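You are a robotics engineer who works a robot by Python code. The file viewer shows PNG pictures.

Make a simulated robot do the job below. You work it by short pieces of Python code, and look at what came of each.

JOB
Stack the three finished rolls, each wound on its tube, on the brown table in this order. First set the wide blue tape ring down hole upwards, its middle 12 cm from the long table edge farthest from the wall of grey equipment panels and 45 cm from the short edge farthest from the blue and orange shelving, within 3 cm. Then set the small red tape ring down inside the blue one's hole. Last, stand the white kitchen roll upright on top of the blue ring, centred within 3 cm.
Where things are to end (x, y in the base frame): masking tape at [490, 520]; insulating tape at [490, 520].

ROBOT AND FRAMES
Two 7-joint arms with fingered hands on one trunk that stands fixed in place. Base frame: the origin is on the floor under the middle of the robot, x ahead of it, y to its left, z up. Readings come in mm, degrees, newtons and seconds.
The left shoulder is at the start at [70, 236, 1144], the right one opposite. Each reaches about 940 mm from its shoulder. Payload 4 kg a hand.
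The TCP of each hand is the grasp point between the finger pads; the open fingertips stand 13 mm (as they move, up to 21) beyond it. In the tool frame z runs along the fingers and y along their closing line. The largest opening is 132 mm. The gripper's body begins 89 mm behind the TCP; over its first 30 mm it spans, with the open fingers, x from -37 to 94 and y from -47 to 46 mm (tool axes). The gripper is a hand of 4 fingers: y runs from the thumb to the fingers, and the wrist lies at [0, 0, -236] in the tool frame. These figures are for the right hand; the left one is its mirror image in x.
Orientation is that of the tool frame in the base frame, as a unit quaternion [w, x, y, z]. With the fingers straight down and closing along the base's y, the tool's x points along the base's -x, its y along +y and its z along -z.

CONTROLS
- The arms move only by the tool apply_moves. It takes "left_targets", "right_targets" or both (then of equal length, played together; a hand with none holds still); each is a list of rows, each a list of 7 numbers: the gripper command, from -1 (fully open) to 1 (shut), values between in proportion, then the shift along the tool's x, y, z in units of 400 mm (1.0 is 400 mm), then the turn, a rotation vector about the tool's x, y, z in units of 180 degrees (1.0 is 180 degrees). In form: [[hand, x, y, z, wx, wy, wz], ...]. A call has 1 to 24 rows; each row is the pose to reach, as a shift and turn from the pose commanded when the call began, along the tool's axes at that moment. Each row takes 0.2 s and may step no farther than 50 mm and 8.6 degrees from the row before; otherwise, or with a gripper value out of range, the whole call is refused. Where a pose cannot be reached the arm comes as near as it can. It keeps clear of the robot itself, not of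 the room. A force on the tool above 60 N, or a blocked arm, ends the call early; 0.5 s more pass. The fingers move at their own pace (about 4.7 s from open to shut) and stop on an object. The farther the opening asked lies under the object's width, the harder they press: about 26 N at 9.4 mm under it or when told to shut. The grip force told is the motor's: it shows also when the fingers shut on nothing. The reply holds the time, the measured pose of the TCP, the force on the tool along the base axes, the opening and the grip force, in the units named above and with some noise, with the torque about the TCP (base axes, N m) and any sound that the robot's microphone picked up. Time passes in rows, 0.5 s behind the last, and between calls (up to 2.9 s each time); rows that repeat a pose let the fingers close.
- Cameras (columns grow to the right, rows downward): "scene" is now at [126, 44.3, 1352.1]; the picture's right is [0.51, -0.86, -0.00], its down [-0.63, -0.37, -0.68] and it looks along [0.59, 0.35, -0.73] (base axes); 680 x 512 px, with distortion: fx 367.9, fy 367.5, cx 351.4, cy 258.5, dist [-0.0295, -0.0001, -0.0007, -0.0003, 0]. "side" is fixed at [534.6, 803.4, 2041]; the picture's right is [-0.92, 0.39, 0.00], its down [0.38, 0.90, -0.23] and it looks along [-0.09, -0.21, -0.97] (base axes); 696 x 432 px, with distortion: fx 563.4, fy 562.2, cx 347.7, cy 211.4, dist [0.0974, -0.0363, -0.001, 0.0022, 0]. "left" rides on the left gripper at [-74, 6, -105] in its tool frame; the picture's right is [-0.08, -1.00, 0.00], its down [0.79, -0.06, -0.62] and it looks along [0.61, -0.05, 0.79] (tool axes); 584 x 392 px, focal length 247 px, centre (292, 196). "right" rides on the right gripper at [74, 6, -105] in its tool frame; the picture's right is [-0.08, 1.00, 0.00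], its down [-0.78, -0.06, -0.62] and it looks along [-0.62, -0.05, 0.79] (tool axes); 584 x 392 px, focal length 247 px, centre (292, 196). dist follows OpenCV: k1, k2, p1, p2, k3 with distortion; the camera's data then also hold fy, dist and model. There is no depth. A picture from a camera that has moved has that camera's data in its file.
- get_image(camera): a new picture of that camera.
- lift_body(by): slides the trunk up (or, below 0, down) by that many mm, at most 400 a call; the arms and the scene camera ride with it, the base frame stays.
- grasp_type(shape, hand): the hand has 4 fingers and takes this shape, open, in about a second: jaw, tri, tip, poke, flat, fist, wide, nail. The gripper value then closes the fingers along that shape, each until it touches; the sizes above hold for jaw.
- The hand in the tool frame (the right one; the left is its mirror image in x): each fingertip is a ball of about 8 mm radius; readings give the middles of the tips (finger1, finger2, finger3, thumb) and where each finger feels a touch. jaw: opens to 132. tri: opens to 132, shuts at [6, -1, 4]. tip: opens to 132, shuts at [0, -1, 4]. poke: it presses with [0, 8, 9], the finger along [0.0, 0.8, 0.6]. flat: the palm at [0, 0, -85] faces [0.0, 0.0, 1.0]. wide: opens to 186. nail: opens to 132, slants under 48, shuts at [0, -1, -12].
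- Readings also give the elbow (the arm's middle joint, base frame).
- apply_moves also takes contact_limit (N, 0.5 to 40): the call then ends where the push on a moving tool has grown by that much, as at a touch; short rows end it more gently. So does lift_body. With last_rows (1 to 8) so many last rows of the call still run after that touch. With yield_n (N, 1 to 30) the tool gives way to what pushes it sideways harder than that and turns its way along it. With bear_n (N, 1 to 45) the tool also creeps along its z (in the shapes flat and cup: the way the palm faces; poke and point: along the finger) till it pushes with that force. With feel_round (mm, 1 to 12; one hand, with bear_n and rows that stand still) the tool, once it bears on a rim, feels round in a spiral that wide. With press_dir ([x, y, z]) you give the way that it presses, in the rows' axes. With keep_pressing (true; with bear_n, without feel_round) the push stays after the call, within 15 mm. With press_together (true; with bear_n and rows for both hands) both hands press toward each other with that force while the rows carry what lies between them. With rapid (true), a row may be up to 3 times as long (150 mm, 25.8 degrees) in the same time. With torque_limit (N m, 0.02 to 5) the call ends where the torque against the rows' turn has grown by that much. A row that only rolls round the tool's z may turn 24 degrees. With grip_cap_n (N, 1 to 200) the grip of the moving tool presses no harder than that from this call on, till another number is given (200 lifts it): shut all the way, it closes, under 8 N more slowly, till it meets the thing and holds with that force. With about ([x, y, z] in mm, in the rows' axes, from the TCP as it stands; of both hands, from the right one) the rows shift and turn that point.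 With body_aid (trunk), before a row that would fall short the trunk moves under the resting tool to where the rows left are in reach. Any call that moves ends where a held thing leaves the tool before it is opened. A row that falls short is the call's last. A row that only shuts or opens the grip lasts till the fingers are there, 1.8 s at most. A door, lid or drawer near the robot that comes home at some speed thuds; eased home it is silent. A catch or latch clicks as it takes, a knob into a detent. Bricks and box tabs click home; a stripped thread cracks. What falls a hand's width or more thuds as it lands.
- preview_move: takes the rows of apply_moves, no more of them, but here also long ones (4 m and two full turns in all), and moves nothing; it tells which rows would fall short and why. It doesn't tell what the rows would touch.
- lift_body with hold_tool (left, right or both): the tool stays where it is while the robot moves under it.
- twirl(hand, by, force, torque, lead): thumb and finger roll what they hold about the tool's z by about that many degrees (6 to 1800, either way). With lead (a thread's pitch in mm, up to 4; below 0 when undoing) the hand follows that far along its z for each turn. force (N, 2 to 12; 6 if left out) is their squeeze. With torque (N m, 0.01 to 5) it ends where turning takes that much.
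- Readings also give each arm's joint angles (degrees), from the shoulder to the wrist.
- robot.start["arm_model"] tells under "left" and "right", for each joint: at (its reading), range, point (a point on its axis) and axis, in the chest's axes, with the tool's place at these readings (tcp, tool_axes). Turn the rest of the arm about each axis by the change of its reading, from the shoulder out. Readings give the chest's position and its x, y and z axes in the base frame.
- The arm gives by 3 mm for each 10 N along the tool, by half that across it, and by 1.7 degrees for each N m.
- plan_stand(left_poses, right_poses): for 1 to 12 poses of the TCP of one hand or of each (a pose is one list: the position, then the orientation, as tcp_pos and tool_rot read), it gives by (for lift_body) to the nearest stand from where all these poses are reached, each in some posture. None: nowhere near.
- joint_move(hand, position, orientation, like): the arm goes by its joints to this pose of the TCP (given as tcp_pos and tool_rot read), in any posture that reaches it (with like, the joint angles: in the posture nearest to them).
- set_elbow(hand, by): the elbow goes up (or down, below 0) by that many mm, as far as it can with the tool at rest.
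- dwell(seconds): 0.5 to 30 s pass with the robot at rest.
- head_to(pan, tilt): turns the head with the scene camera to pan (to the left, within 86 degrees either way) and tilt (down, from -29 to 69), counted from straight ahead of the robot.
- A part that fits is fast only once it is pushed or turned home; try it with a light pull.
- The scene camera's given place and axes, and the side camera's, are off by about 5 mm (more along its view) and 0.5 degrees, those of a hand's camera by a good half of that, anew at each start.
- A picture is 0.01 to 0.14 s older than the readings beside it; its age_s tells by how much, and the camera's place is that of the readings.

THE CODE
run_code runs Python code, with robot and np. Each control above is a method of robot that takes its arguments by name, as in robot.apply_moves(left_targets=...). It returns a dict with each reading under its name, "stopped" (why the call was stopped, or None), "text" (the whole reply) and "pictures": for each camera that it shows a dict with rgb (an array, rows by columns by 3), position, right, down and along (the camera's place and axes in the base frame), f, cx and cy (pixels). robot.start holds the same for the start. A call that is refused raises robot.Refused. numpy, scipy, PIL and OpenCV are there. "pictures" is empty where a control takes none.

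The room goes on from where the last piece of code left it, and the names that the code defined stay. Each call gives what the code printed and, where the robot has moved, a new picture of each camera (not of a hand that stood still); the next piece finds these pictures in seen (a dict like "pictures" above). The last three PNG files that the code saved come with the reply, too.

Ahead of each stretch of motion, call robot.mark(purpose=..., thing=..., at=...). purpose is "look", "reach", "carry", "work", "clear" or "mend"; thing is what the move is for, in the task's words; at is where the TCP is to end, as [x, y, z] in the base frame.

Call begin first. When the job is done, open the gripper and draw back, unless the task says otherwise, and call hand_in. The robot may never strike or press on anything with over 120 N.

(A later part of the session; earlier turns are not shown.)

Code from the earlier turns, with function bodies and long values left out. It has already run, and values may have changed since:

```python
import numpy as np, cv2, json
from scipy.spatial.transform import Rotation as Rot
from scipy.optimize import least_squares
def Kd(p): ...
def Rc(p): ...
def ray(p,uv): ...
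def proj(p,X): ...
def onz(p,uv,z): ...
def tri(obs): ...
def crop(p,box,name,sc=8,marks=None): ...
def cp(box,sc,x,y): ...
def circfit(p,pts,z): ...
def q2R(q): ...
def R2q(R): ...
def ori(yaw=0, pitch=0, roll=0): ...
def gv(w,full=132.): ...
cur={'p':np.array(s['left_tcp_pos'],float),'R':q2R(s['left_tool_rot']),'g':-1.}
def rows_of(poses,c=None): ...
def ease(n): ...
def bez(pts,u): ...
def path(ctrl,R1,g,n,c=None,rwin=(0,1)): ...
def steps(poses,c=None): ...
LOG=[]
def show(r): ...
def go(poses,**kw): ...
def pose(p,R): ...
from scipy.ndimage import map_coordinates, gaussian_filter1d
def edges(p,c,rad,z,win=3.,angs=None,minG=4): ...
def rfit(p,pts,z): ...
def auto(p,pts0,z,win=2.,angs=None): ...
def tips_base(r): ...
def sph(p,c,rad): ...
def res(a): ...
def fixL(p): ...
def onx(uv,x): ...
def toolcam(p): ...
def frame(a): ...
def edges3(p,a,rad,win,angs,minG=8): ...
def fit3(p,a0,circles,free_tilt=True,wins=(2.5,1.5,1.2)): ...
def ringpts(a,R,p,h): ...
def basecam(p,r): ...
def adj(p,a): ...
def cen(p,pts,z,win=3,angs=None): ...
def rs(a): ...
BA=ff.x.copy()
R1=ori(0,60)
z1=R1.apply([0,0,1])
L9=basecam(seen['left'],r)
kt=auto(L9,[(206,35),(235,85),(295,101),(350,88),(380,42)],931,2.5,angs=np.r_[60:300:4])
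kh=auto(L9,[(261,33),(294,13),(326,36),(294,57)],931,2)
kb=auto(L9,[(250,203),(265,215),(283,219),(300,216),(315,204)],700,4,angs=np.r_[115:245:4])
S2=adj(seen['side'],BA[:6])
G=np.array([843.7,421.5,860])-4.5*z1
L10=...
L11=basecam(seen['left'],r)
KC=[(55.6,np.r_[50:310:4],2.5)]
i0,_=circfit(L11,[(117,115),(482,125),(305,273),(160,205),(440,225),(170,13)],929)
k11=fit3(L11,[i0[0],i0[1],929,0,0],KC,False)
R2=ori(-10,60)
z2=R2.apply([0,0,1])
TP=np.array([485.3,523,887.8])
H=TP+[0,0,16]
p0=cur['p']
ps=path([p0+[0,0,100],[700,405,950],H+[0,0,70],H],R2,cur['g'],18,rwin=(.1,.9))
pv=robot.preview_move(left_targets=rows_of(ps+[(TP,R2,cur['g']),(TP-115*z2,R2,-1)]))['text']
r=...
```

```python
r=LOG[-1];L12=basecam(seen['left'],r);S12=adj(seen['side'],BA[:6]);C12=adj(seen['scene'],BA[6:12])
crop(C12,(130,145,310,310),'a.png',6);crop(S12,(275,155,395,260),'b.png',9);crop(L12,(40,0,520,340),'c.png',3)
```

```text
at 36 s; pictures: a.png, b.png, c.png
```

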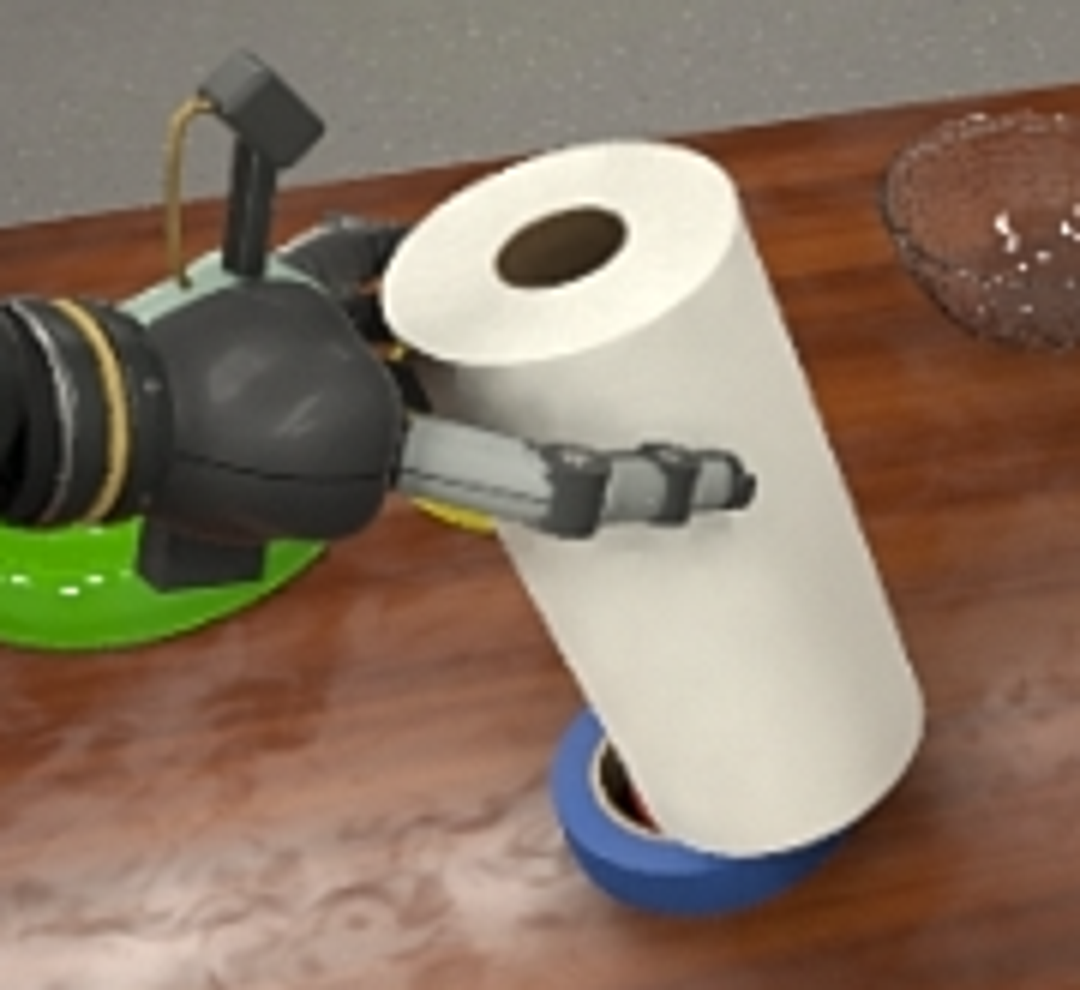

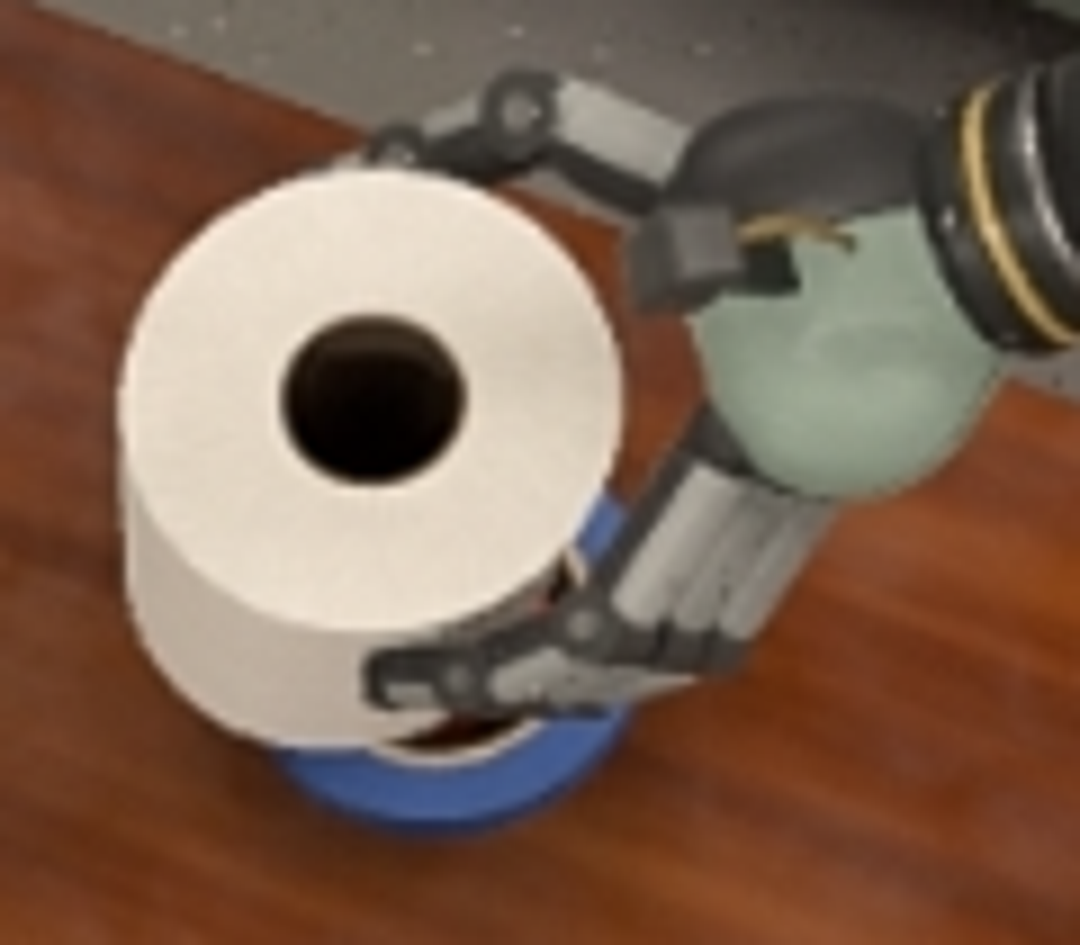

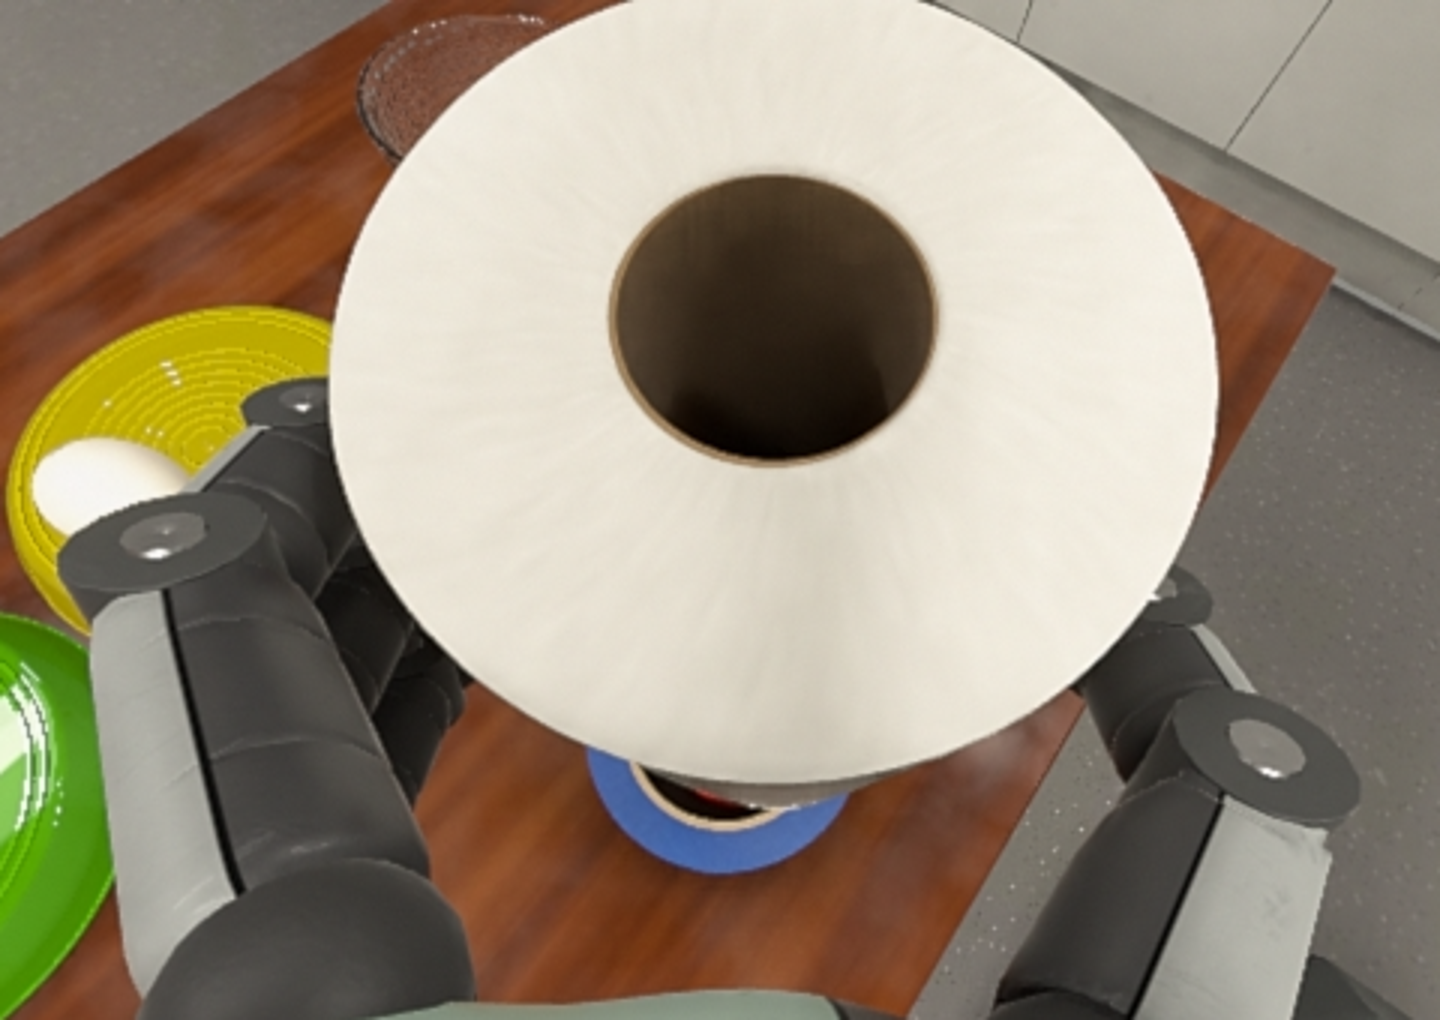

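```python
topL=[cp((40,0),3,*q) for q in [(330,390),(400,165),(640,0),(925,0),(1160,178),(1218,380),(1160,590),(1000,730),(775,783),(465,668),(360,540)]]
topS=[cp((275,155),9,*q) for q in [(117,400),(372,167),(623,395),(368,632)]]
topC=[cp((130,145),6,*q) for q in [(385,285),(625,141),(740,205),(490,366),(660,310)]]
botS=[cp((275,155),9,*q) for q in [(130,600),(180,690),(260,742),(330,750)]]
botC=[cp((130,145),6,*q) for q in [(680,845),(745,858),(850,822),(905,770),(924,720)]]
def cylfit(obs,a0,Hh=229.,Rr=55.6):
    def rs(a):
        n=frame(a).apply([0,0,1.]);o=[]
        for p,pts,h,w in obs:
            c=a[:3]-h*Hh*n
            for q in pts:
                oo,v=ray(p,q);X=oo+v*((c-oo)@n)/(v@n);o.append((np.linalg.norm(X-c)-Rr)*w)
        return np.array(o)
    f=least_squares(rs,a0);return f.x,np.round(f.fun,1)
k12,rs_=cylfit([(L12,topL,0,3),(S12,topS,0,.7),(C12,topC,0,.7),(S12,botS,1,1),(C12,botC,1,1)],[480,520,960,0,-10]);print(k12,rs_)
k12b=fit3(L12,k12,[(55.6,np.r_[30:310:4],2.)],True);print(k12b[:2])
def descr(k):
    n=frame(k).apply([0,0,1.]);b=k[:3]-229*n;d=np.array([0,0,-1.]);d-=n*(d@n);d/=np.linalg.norm(d)
    print('axis',n,'tilt',np.degrees(np.arccos(n[2])),'bottom',b,'lowest',b+55.6*d);return n,b
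n12,b12=descr(k12);descr(k12b[0])
Rm=q2R(r['left_tool_rot']);pm=np.array(r['left_tcp_pos'])
print('in tool',Rm.inv().apply(k12[:3]-pm),Rm.inv().apply(n12))
for t in tips_base(r):
    d=t-k12[:3];ax=d@n12;rad=d-ax*n12;print(ax,np.linalg.norm(rad),np.degrees(np.arctan2(rad[1],rad[0])))
print('blue',auto(L12,[(236,252),(250,280),(280,291),(310,280),(322,266)],725.3,3,angs=np.r_[100:230:4])[:2])
print('at grasp',fit3(L11,k11[0],KC,True)[:2],fit3(L10,[843.7,421,929,0,0],KC,True)[:2])
```

```text
[494.17 521.47 953.02  -5.88  -3.15] [-6.3 -3.   3.8  3.5 -5.9 -6.8 -0.4  2.8  3.3 -1.7 -2.9 -1.7  0.1  2.3
 -4.6  2.   3.7 -2.   0.3 -3.9 -0.7 -2.5 -3.8 -5.5  0.1 -1.2 -4.4 -3.8
 -1.8]
(array([493.36, 520.4 , 949.72,  -4.64,  -8.21]), np.float64(0.06342537766921907))
axis [-0.05  0.1   0.99] tilt 6.666486163293611 bottom [506.72 498.03 725.57] lowest [480.65 546.71 719.11]
axis [-0.14  0.08  0.99] tilt 9.429236956495767 bottom [526.01 501.92 723.81] lowest [478.27 528.93 714.7 ]
in tool [-48.52   1.01 -17.33] [-0.83  0.09 -0.56]
-28.59287800893425 56.426465452491364 74.5964463565909
-47.933655525769225 56.83186589729183 88.48207236055975
-66.34827217096615 61.104244680994526 99.69318260311118
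-56.90562453929408 60.79090024978074 -110.14657521326934
blue (array([489.14, 521.37,  55.72]), np.float64(0.08627069523875264))
at grasp (array([844.39, 420.04, 926.25,   0.29,  -1.89]), np.float64(0.04111141592303724)) (array([843.59, 421.47, 928.96,   0.02,   0.6 ]), np.float64(0.04185593401406962))
at 36 s; pictures: none, as the robot has not moved
```

```python
g1=robot.get_image(camera='left');print({k:v for k,v in g1.items() if k!='pictures'})
pl=g1['pictures']['left'];psd=robot.get_image(camera='side')['pictures']['side'];pc=robot.get_image(camera='scene')['pictures']['scene']
print([ (k,seen[k]['age_s']) for k in seen],pl['age_s'],psd['age_s'],pc['age_s'],pl['position'],seen['left']['position'],L12['position'])
print(LOG[-1]['pictures'].keys(),LOG[-1]['stopped'])
for a,b in [(pl,seen['left']),(psd,seen['side']),(pc,seen['scene'])]:
    d=np.abs(cv2.GaussianBlur(a['rgb'].astype(float)-b['rgb'],(0,0),1)).max(2);print((d>20).sum())
L13=basecam(pl,r)
print(fit3(L13,k12b[0],[(55.6,np.r_[30:310:4],2.)],True)[:2])
def circ(k,h,Rr=55.6):
    t=np.radians(np.arange(0,360,5));return k[:3]+frame(k).apply(np.c_[Rr*np.cos(t),Rr*np.sin(t),np.full(len(t),-h)])
XX=np.r_[circ(k12b[0],0),circ(k12b[0],229)]
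C13=adj(pc,BA[6:12]);S13=adj(psd,BA[:6])
crop(C13,(130,145,310,310),'a.png',6,proj(C13,XX));crop(S13,(275,155,395,260),'b.png',9,proj(S13,XX));crop(L13,(40,0,520,340),'c.png',3,proj(L13,XX))
```

```text
{'stopped': None, 'text': 'taken', 'taken': ''}
[('scene', 0.039), ('right', 0.042), ('left', 0.024), ('side', 0.071)] 0.024 0.071 0.039 [ 431.9  536.9 1020.8] [ 431.9  536.9 1020.8] [ 429.38  536.38 1023.92]
dict_keys([]) None
36
0
0
(array([493.37, 520.38, 949.73,  -4.62,  -8.17]), np.float64(0.04432239875029609))
at 36 s; pictures: a.png, b.png, c.png
```

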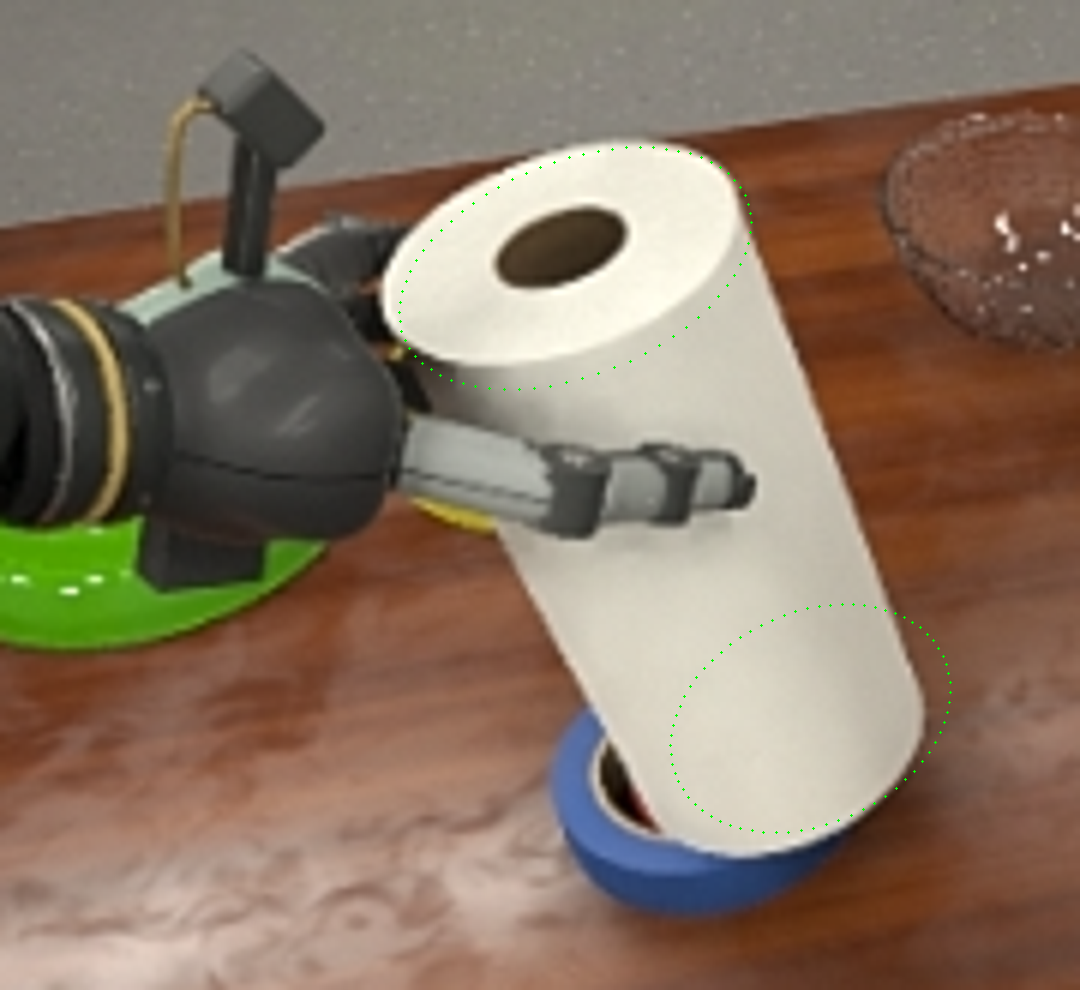

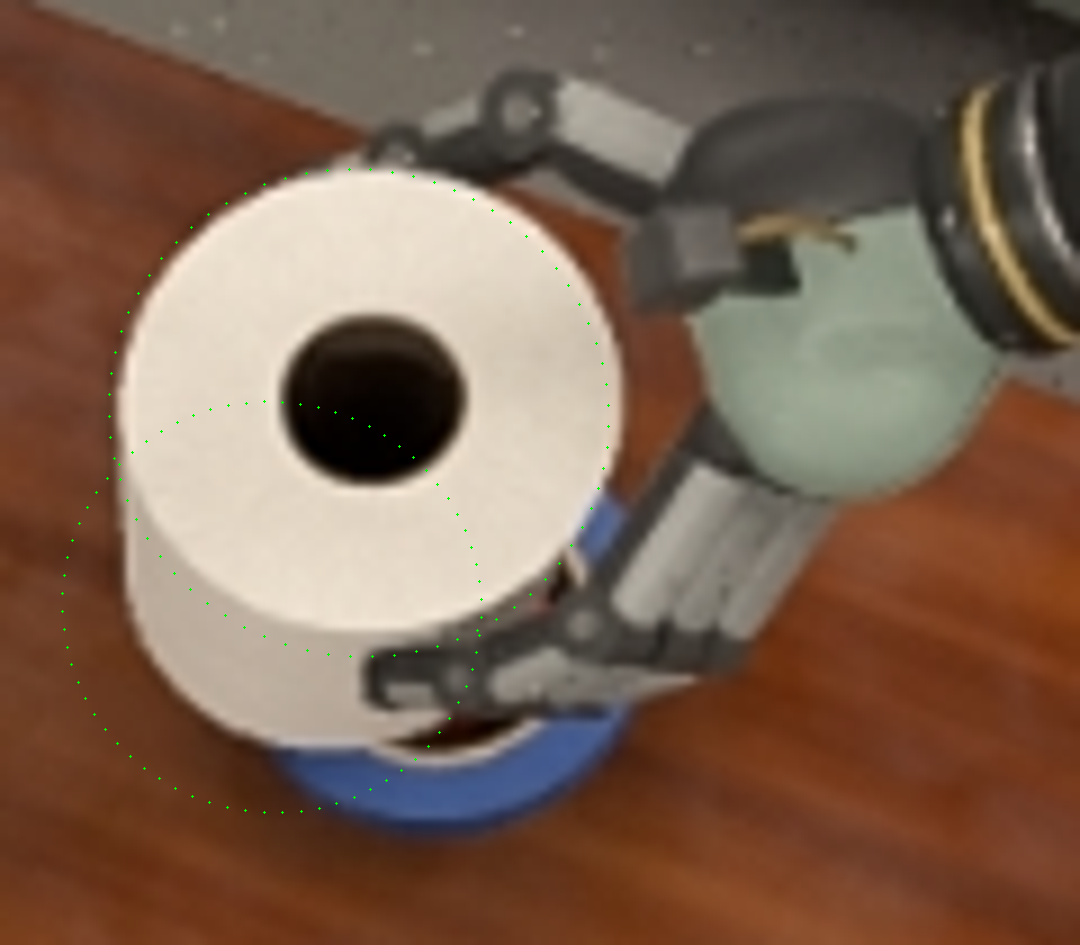

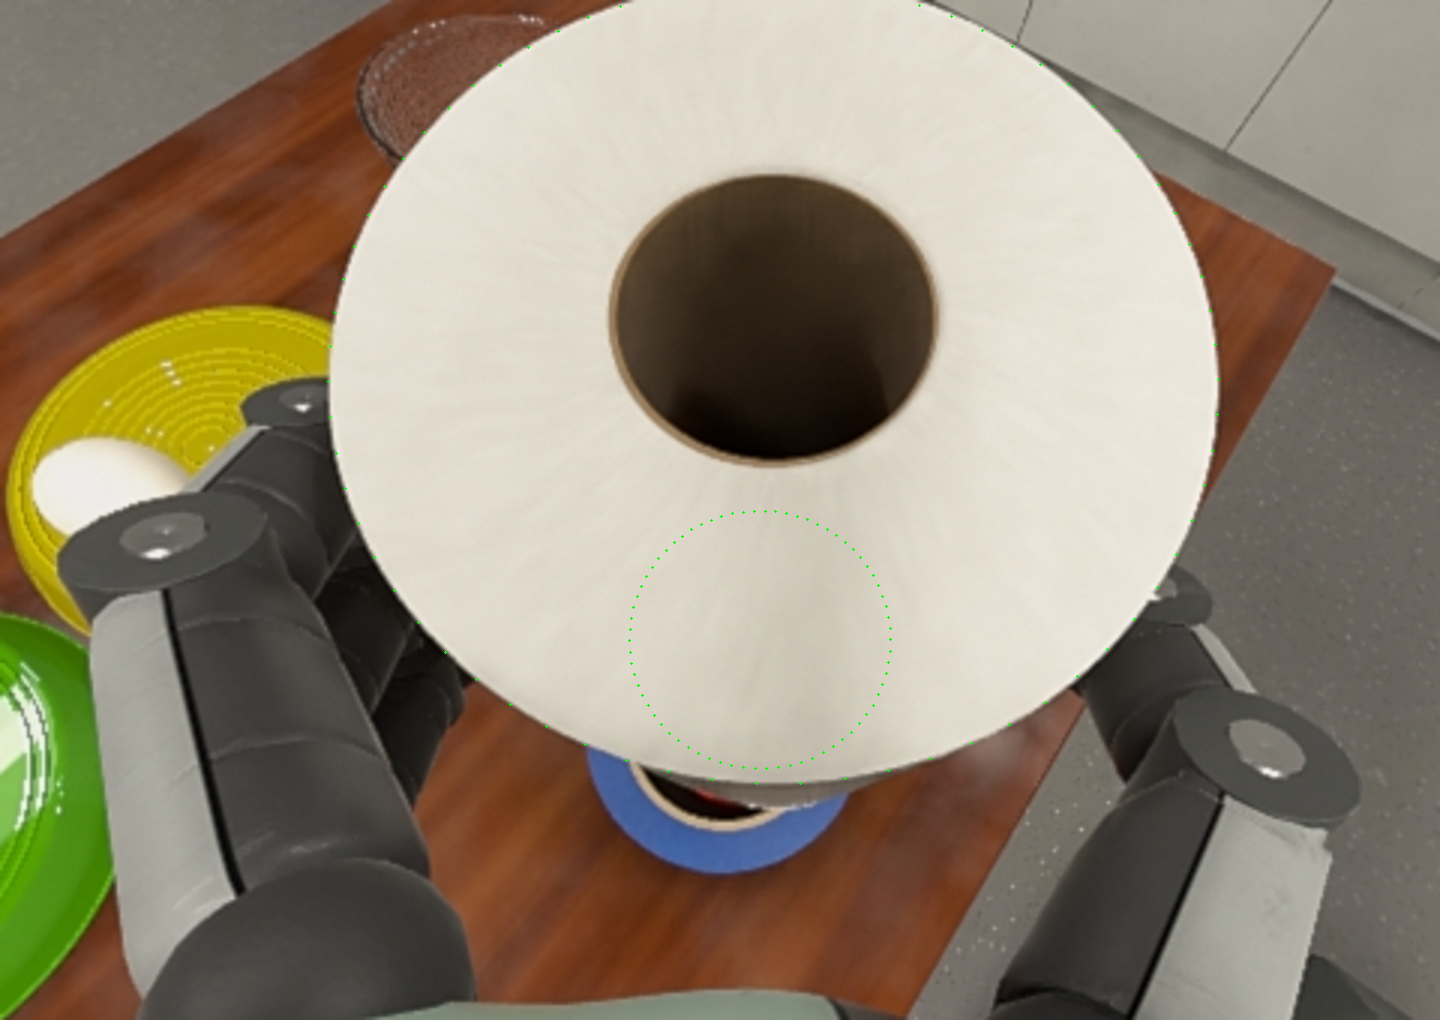

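```python
def ell(a,h,N=720):
    t=np.linspace(0,2*np.pi,N,endpoint=False);ra,rb=(a[5],a[6]) if h==0 else (a[8],a[9])
    loc=Rot.from_euler('z',a[7],degrees=True).apply(np.c_[ra*np.cos(t),rb*np.sin(t),np.full(N,-h*a[10])])
    return a[:3]+frame(a).apply(loc)
def efit(obs,a0,prior):
    def rs(a):
        F=frame(a)*Rot.from_euler('z',a[7],degrees=True);n=F.apply([0,0,1.]);o=[]
        for p,pts,h,w,k in obs:
            c=a[:3]-h*a[10]*n;ra,rb=(a[5],a[6]) if h==0 else (a[8],a[9])
            for q in pts:
                oo,v=ray(p,np.array(q)+(a[11+2*k:13+2*k] if k>=0 else 0));X=F.inv().apply(oo+v*((c-oo)@n)/(v@n)-c);o.append((np.hypot(X[0]/ra,X[1]/rb)-1)*55*w)
        return np.r_[o,(a-a0)/prior]
    f=least_squares(rs,a0);return f.x,np.round(f.fun,1),np.sqrt(np.diag(np.linalg.inv(f.jac.T@f.jac)))
a0=np.array([492,520,955,-4,-3,55.6,55.6,-10,55.6,55.6,229,0,0,0,0.]);pr=np.array([50,50,50,20,20,5,5,15,5,5,1.5,1,1,1,1.])
ke,rs_,sd=efit([(L12,k12b[2][::3],0,4,-1),(S12,topS,0,1.2,0),(C12,topC,0,1.2,1),(S12,botS,1,1,0),(C12,botC,1,1,1),(L12,[cp((40,0),3,790,808)],1,1,-1)],a0,pr);print(ke,sd,rs_);descr(ke)
XX=np.r_[ell(ke,0,72),ell(ke,1,72)]
crop(C13,(130,145,310,310),'a.png',6,proj(C13,XX)-ke[13:15]);crop(S13,(275,155,395,260),'b.png',9,proj(S13,XX)-ke[11:13]);crop(L13,(40,0,520,340),'c.png',3,proj(L13,XX))
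```

```text
[493.85 521.86 952.9   -5.96  -3.82  56.5   53.24   2.57  56.17  53.5
 230.98  -1.16   1.81   1.19   0.68] [0.39 0.14 0.4  0.21 0.16 0.35 0.3  1.87 0.64 1.   1.18 0.31 0.25 0.33
 0.19] [ 0.5 -0.1 -0.6 -0.1 -0.  -0.   0.8  0.5  0.2 -0.6 -0.5 -0.4 -0.3 -0.4
  0.3  0.5  0.2  0.1 -0.  -0.2  0.3  0.1 -0.4 -0.3 -0.2 -1.9  0.1 -1.7
  1.5  1.7  0.7  1.   0.3  0.  -0.3  0.1 -0.8  0.8  0.6 -0.2  0.3  0.5
 -1.1  0.   0.  -0.  -0.1 -0.   0.2 -0.5  0.8  0.1 -0.4  1.3 -1.2  1.8
  1.2  0.7]
axis [-0.07  0.1   0.99] tilt 7.076175824139794 bottom [509.08 498.11 725.65] lowest [479.29 544.55 718.8 ]
at 36 s; pictures: a.png, b.png, c.png
```

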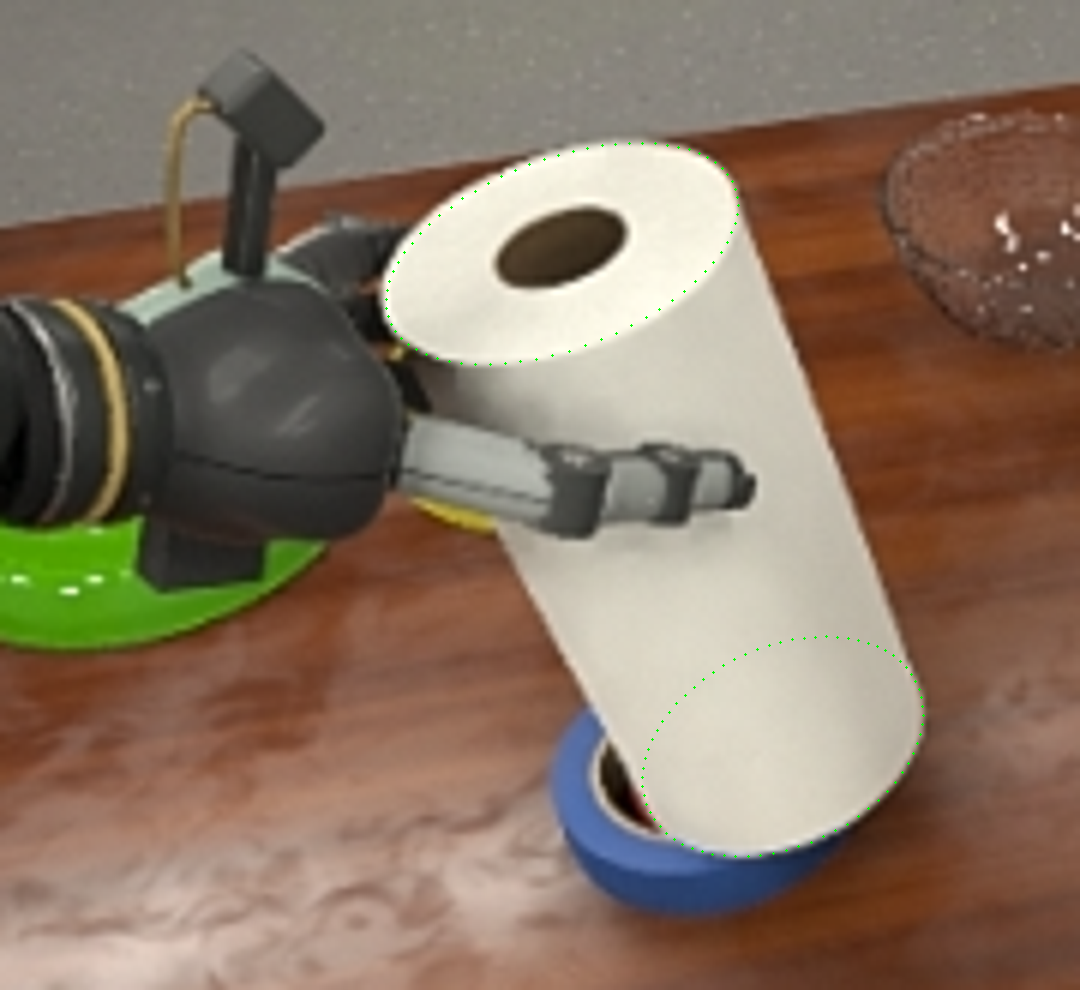

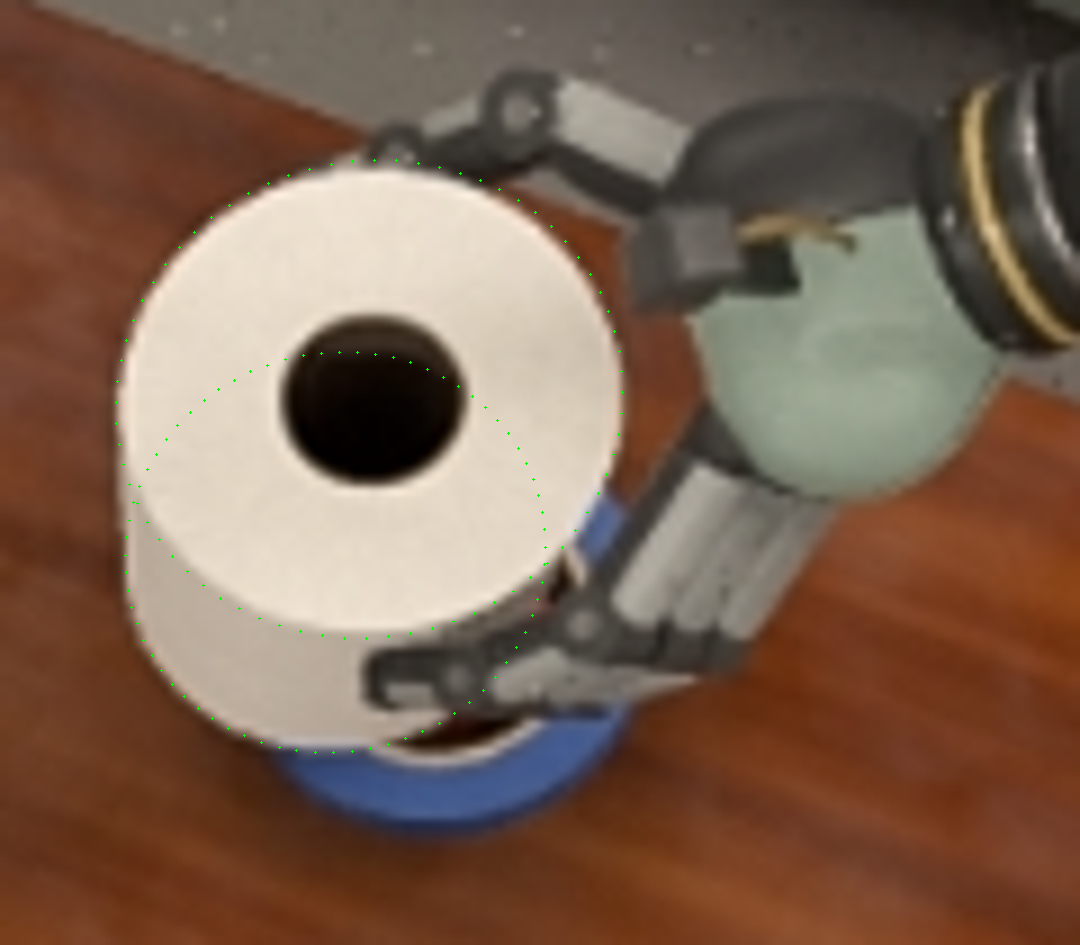

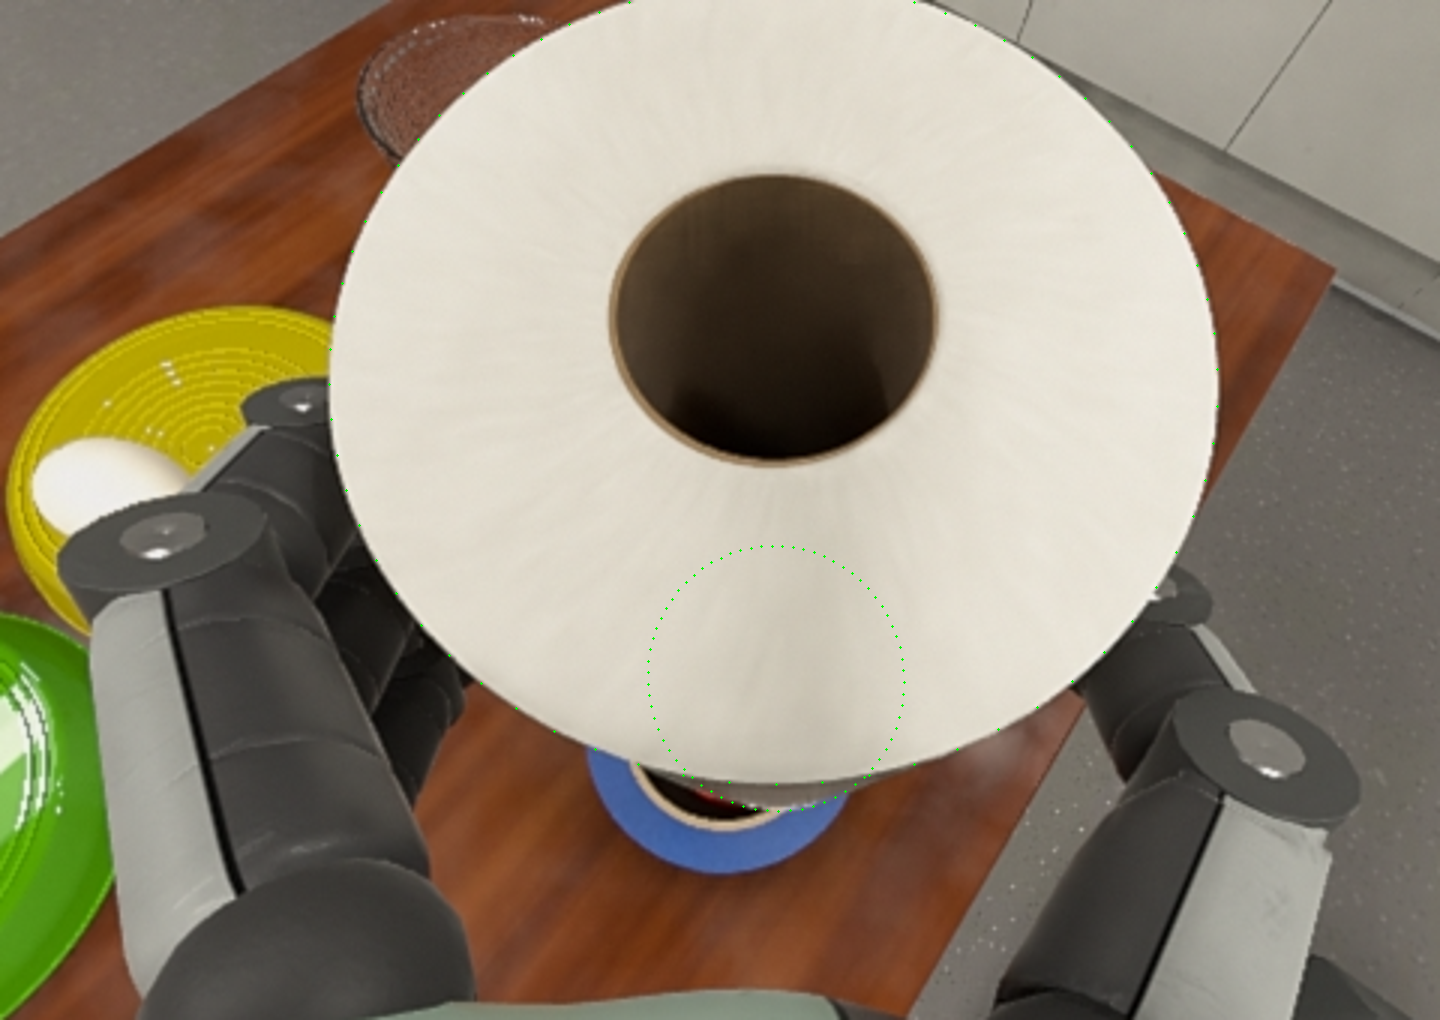

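```python
robot.mark(purpose="mend",thing="white kitchen roll",at=[485,523,918])
r=go([(cur['p'],cur['R'],1.0)],grip_cap_n=15)
```

```text
t: 36.7
left_tcp_pos: [485.0, 522.1, 904.0]
left_tool_rot: [0.501, 0.075, 0.861, -0.046]
left_force: [0.5, 0.8, 4.6]
left_mean force: [1.27, -0.41, 3.96]
left_ft_torque: [-0.15, 0.0, 0.04]
left_opening: 87.6
left_gripper_force: 15.4
left_shape: jaw
left_fingertips: [[-23.4, 53.3, 5.2], [0.3, 51.1, 5.0], [22.9, 46.9, 4.6], [0.5, -57.7, 3.7]]
left_touch: [[-23.1, 47.1, 4.6], [-0.2, 44.9, 4.6], [20.4, 42.5, 6.8], [1.1, -52.3, 2.7]]
left_joint angles: [140.2, 39.8, 124.1, 117.0, 71.8, -11.1, -161.2]
left_elbow: [241.9, 477.2, 1326.7]
left joints allow a turn about the tool's z of: [10.0, -340.0]
trunk travel left (down, up): [-623.0, 317.0]
chest position: [4.0, 1.7, 1144.0]
chest axes: [[1.0, -0.0001, -0.003], [0.0, 1.0, -0.0018], [0.003, 0.0018, 1.0]]
head pan, tilt: [30.8, 46.6]
at 37 s; pictures: scene, left, side
```

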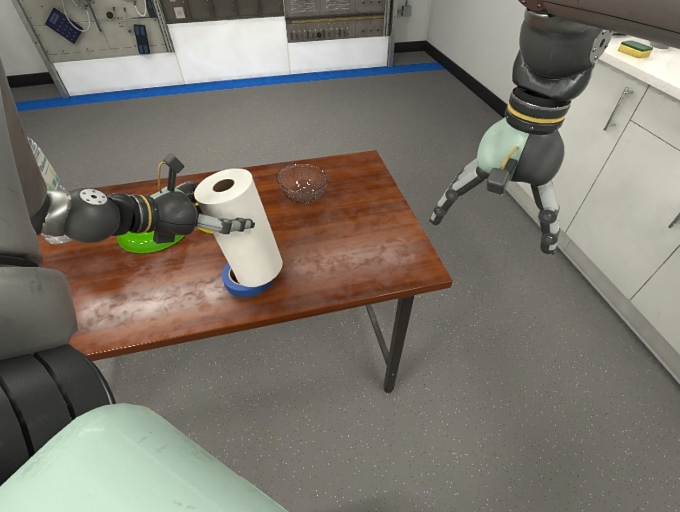

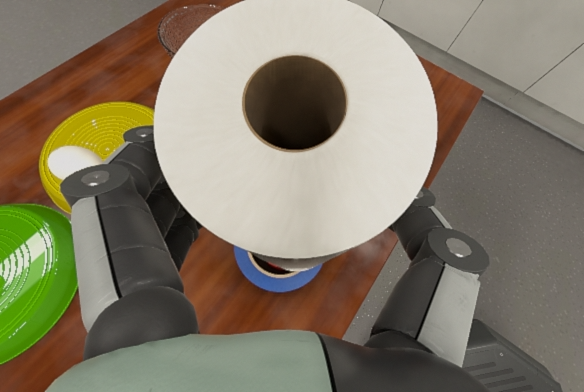

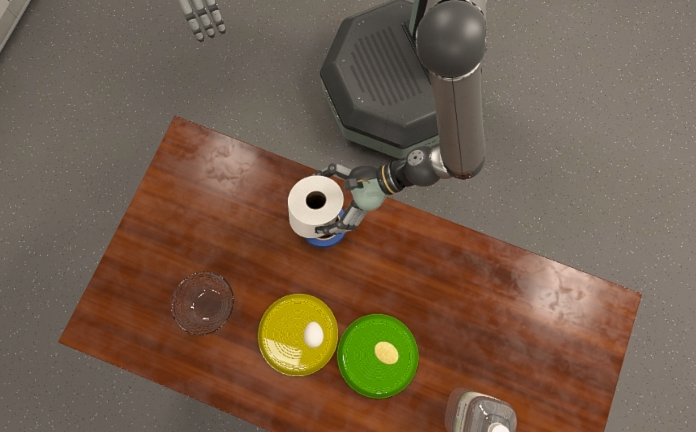

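```python
def eedges(p,a,h,angs,win,shift=(0,0),minG=6):
    out=[];img=p['rgb'].astype(float);F=frame(a)*Rot.from_euler('z',a[7],degrees=True);ra,rb=(a[5],a[6]) if h==0 else (a[8],a[9])
    for t in np.radians(angs):
        k=1+np.linspace(-win,win,61)/55
        uv=proj(p,a[:3]+F.apply(np.c_[k*ra*np.cos(t),k*rb*np.sin(t),np.full(61,-h*a[10])]))-shift
        if uv.min()<1: continue
        v=np.array([map_coordinates(img[...,c],[uv[:,1],uv[:,0]],order=1) for c in range(3)])
        ds=np.linalg.norm(uv[1]-uv[0])
        g=np.linalg.norm(gaussian_filter1d(v,max(.6/ds,1),axis=1,order=1,mode='nearest'),axis=0)/ds;i=np.argmax(g)
        if g[i]>minG and 0<i<60: out.append(uv[i])
    return out
def efit2(obs,a0,ainit,prior):
    pre=[(p,np.array([ray(p,q)[1] for q in pts]),h,w,k) for p,pts,h,w,k in obs if len(pts)]
    def rs(a):
        F=frame(a)*Rot.from_euler('z',a[7],degrees=True);n=F.apply([0,0,1.]);o=[]
        for p,v,h,w,k in pre:
            if k>=0: v=v+(a[11+2*k]*p['right']+a[12+2*k]*p['down'])/p['f']
            c=a[:3]-h*a[10]*n;ra,rb=(a[5],a[6]) if h==0 else (a[8],a[9]);oo=p['position']
            X=F.inv().apply(oo+v*(((c-oo)@n)/(v@n))[:,None]-c);o.append((np.hypot(X[:,0]/ra,X[:,1]/rb)-1)*55*w)
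        return np.r_[np.concatenate(o),(a-a0)/prior,(a[5]-a[8])/.5,(a[6]-a[9])/.5]
    f=least_squares(rs,ainit,loss='soft_l1');return f.x,np.median(abs(f.fun))
def rollfit(ainit,pics,r,wins=(6,4,2.5),save=True):
    Lc=basecam(pics['left'],r);Sc=adj(pics['side'],BA[:6]);Cc=adj(pics['scene'],BA[6:12]);a=ainit.copy()
    a0=a.copy();a0[7]=-10;a0[10]=229.5;a0[11:]=ke[11:]*.7
    for w in wins:
        obs=[(Lc,eedges(Lc,a,0,np.r_[0:360:8],w),0,3,-1),(Sc,eedges(Sc,a,0,np.r_[0:360:15],w+1,a[11:13]),0,.7,0),(Cc,eedges(Cc,a,0,np.r_[0:360:15],w+1,a[13:15]),0,.7,1),
             (Sc,eedges(Sc,a,1,np.r_[0:80:10],w+2,a[11:13]),1,.7,0),(Cc,eedges(Cc,a,1,np.r_[200:330:10],w+2,a[13:15]),1,.7,1)]
        a,m=efit2(obs,a0,a,np.array([50,50,50,20,20,8,8,25,8,8,1,1,1,1,1.]))
    if save:
        XX=np.r_[ell(a,0,72),ell(a,1,72)]
        crop(Cc,(130,135,310,310),'a.png',5,proj(Cc,XX)-a[13:15]);crop(Sc,(275,155,395,260),'b.png',7,proj(Sc,XX)-a[11:13]);crop(Lc,(40,0,520,340),'c.png',2,proj(Lc,XX))
    print(a,m);descr(a);return a
ai=ke.copy();ai[6]=ai[9]=51.5;ai[1]+=1
k2=rollfit(ai,seen,LOG[-1])
```

```text
[493.92 522.57 955.89  -5.73  -3.43  56.01  50.47  -4.25  56.04  50.45
 230.3   -0.89   0.77   0.72   0.07] 0.26780623578321305
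axis [-0.06  0.1   0.99] tilt 6.68179210684692 bottom [507.61 499.71 728.44] lowest [479.24 547.08 721.97]
at 37 s; pictures: a.png, b.png, c.png
```

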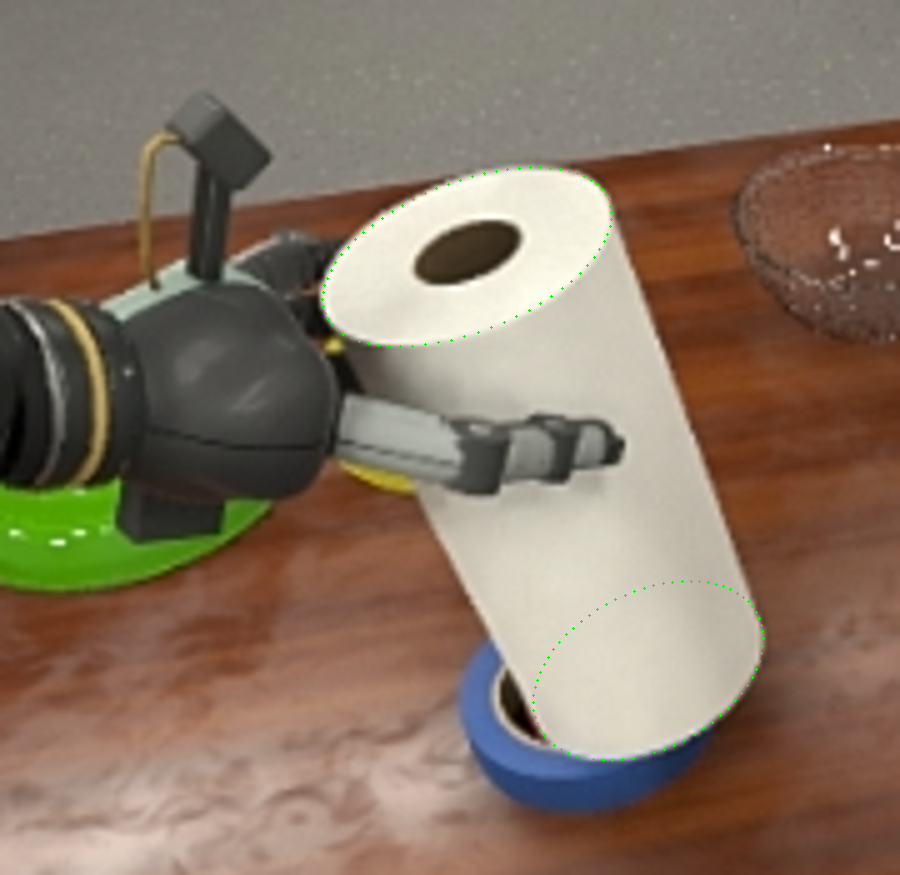

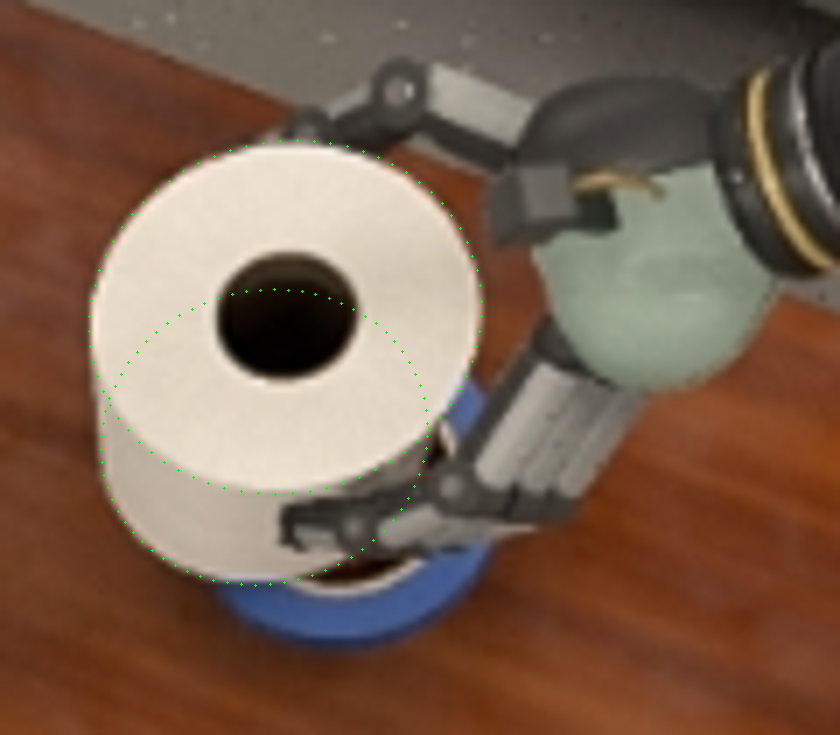

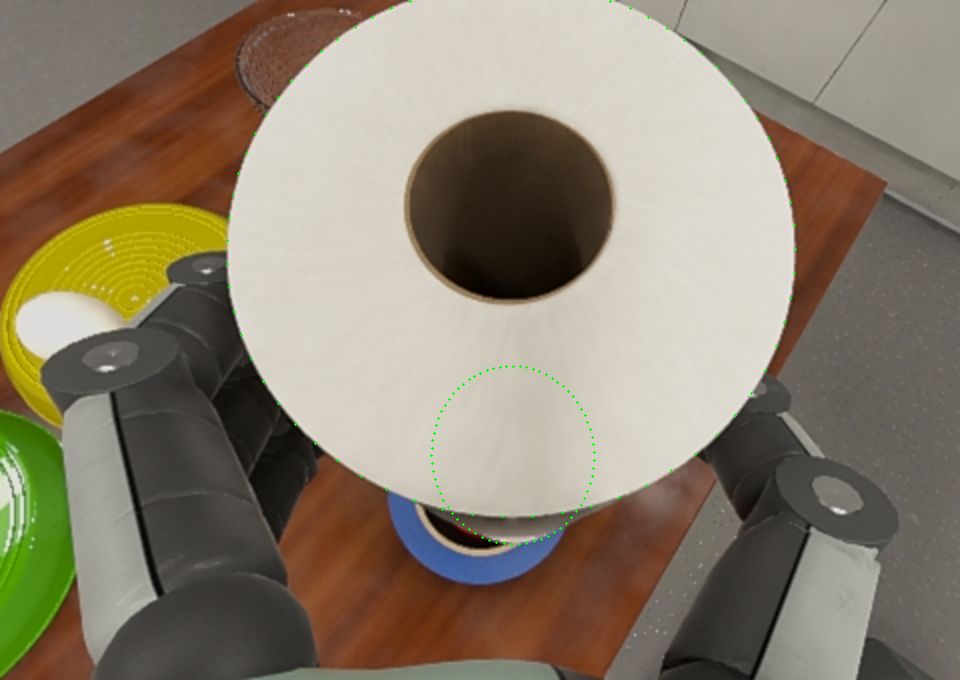

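```python
r=LOG[-1];pm=np.array(r['left_tcp_pos']);Rm=q2R(r['left_tool_rot'])
def right_up(k,frac=1.):
    n=frame(k).apply([0,0,1.]);ax=np.cross(n,[0,0,1.]);return Rot.from_rotvec(ax/np.linalg.norm(ax)*np.arccos(n[2])*frac),k[:3]-k[10]*n,n
dR,foot,n=right_up(k2);dR8=right_up(k2,.8)[0]
BLc=np.array([489.,521.2,725.2])
H=BLc+[0,0,9]+dR.apply(pm-foot);R3=dR8*cur['R'];print(H,cur['p'])
ps=path([cur['p']+[0,0,18],H+[0,0,8],H],R3,1.0,6,rwin=(.3,1));print(steps(ps),[np.round(p[0]).tolist() for p in ps])
z3=R3.apply([0,0,1])
pv=robot.preview_move(left_targets=rows_of(ps+[(H-[0,0,10],R3,1.),(H-[0,0,10]-110*z3,R3,-1)]))['text'];print(pv)
if 'every row' in pv:
    robot.mark(purpose="mend",thing="white kitchen roll",at=[float(v) for v in H])
    r=go(ps,grip_cap_n=12)
```

```text
[476.99 525.89 913.45] [485.3 523.  903.8]
[5.9 1.9] [[485.0, 523.0, 905.0], [485.0, 523.0, 910.0], [483.0, 524.0, 915.0], [479.0, 525.0, 919.0], [477.0, 526.0, 915.0], [477.0, 526.0, 913.0]]
every row is in reach
left fingertips at the last pose, as now bent (base frame): [[411.0, 586.0, 983.0], [399.0, 587.0, 964.0], [386.0, 587.0, 944.0], [378.0, 480.0, 957.0]]
t: 38.3
left_tcp_pos: [475.8, 525.4, 912.3]
left_tool_rot: [0.473, 0.095, 0.876, -0.01]
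left_force: [-0.2, 0.4, -1.2]
left_ft_torque: [0.0, 0.02, -0.02]
left_opening: 84.0
left_gripper_force: 12.5
left_shape: jaw
left_fingertips: [[-24.1, 50.8, 5.3], [-0.1, 50.2, 4.9], [22.8, 45.4, 5.1], [0.8, -56.8, 3.7]]
left_touch: [[-22.5, 45.6, 4.9], [0.5, 44.4, 3.9], [20.5, 41.4, 6.9], [1.0, -50.5, 2.1]]
left_joint angles: [141.3, 34.1, 120.9, 120.5, 70.4, -12.1, -162.2]
left_elbow: [253.1, 452.5, 1347.2]
left joints allow a turn about the tool's z of: [10.0, -340.0]
trunk travel left (down, up): [-623.0, 317.0]
chest position: [4.3, 2.2, 1144.0]
chest axes: [[1.0, 0.0, -0.0034], [0.0, 1.0, -0.0023], [0.0034, 0.0023, 1.0]]
head pan, tilt: [30.8, 46.6]
at 38 s; pictures: scene, left, side
```

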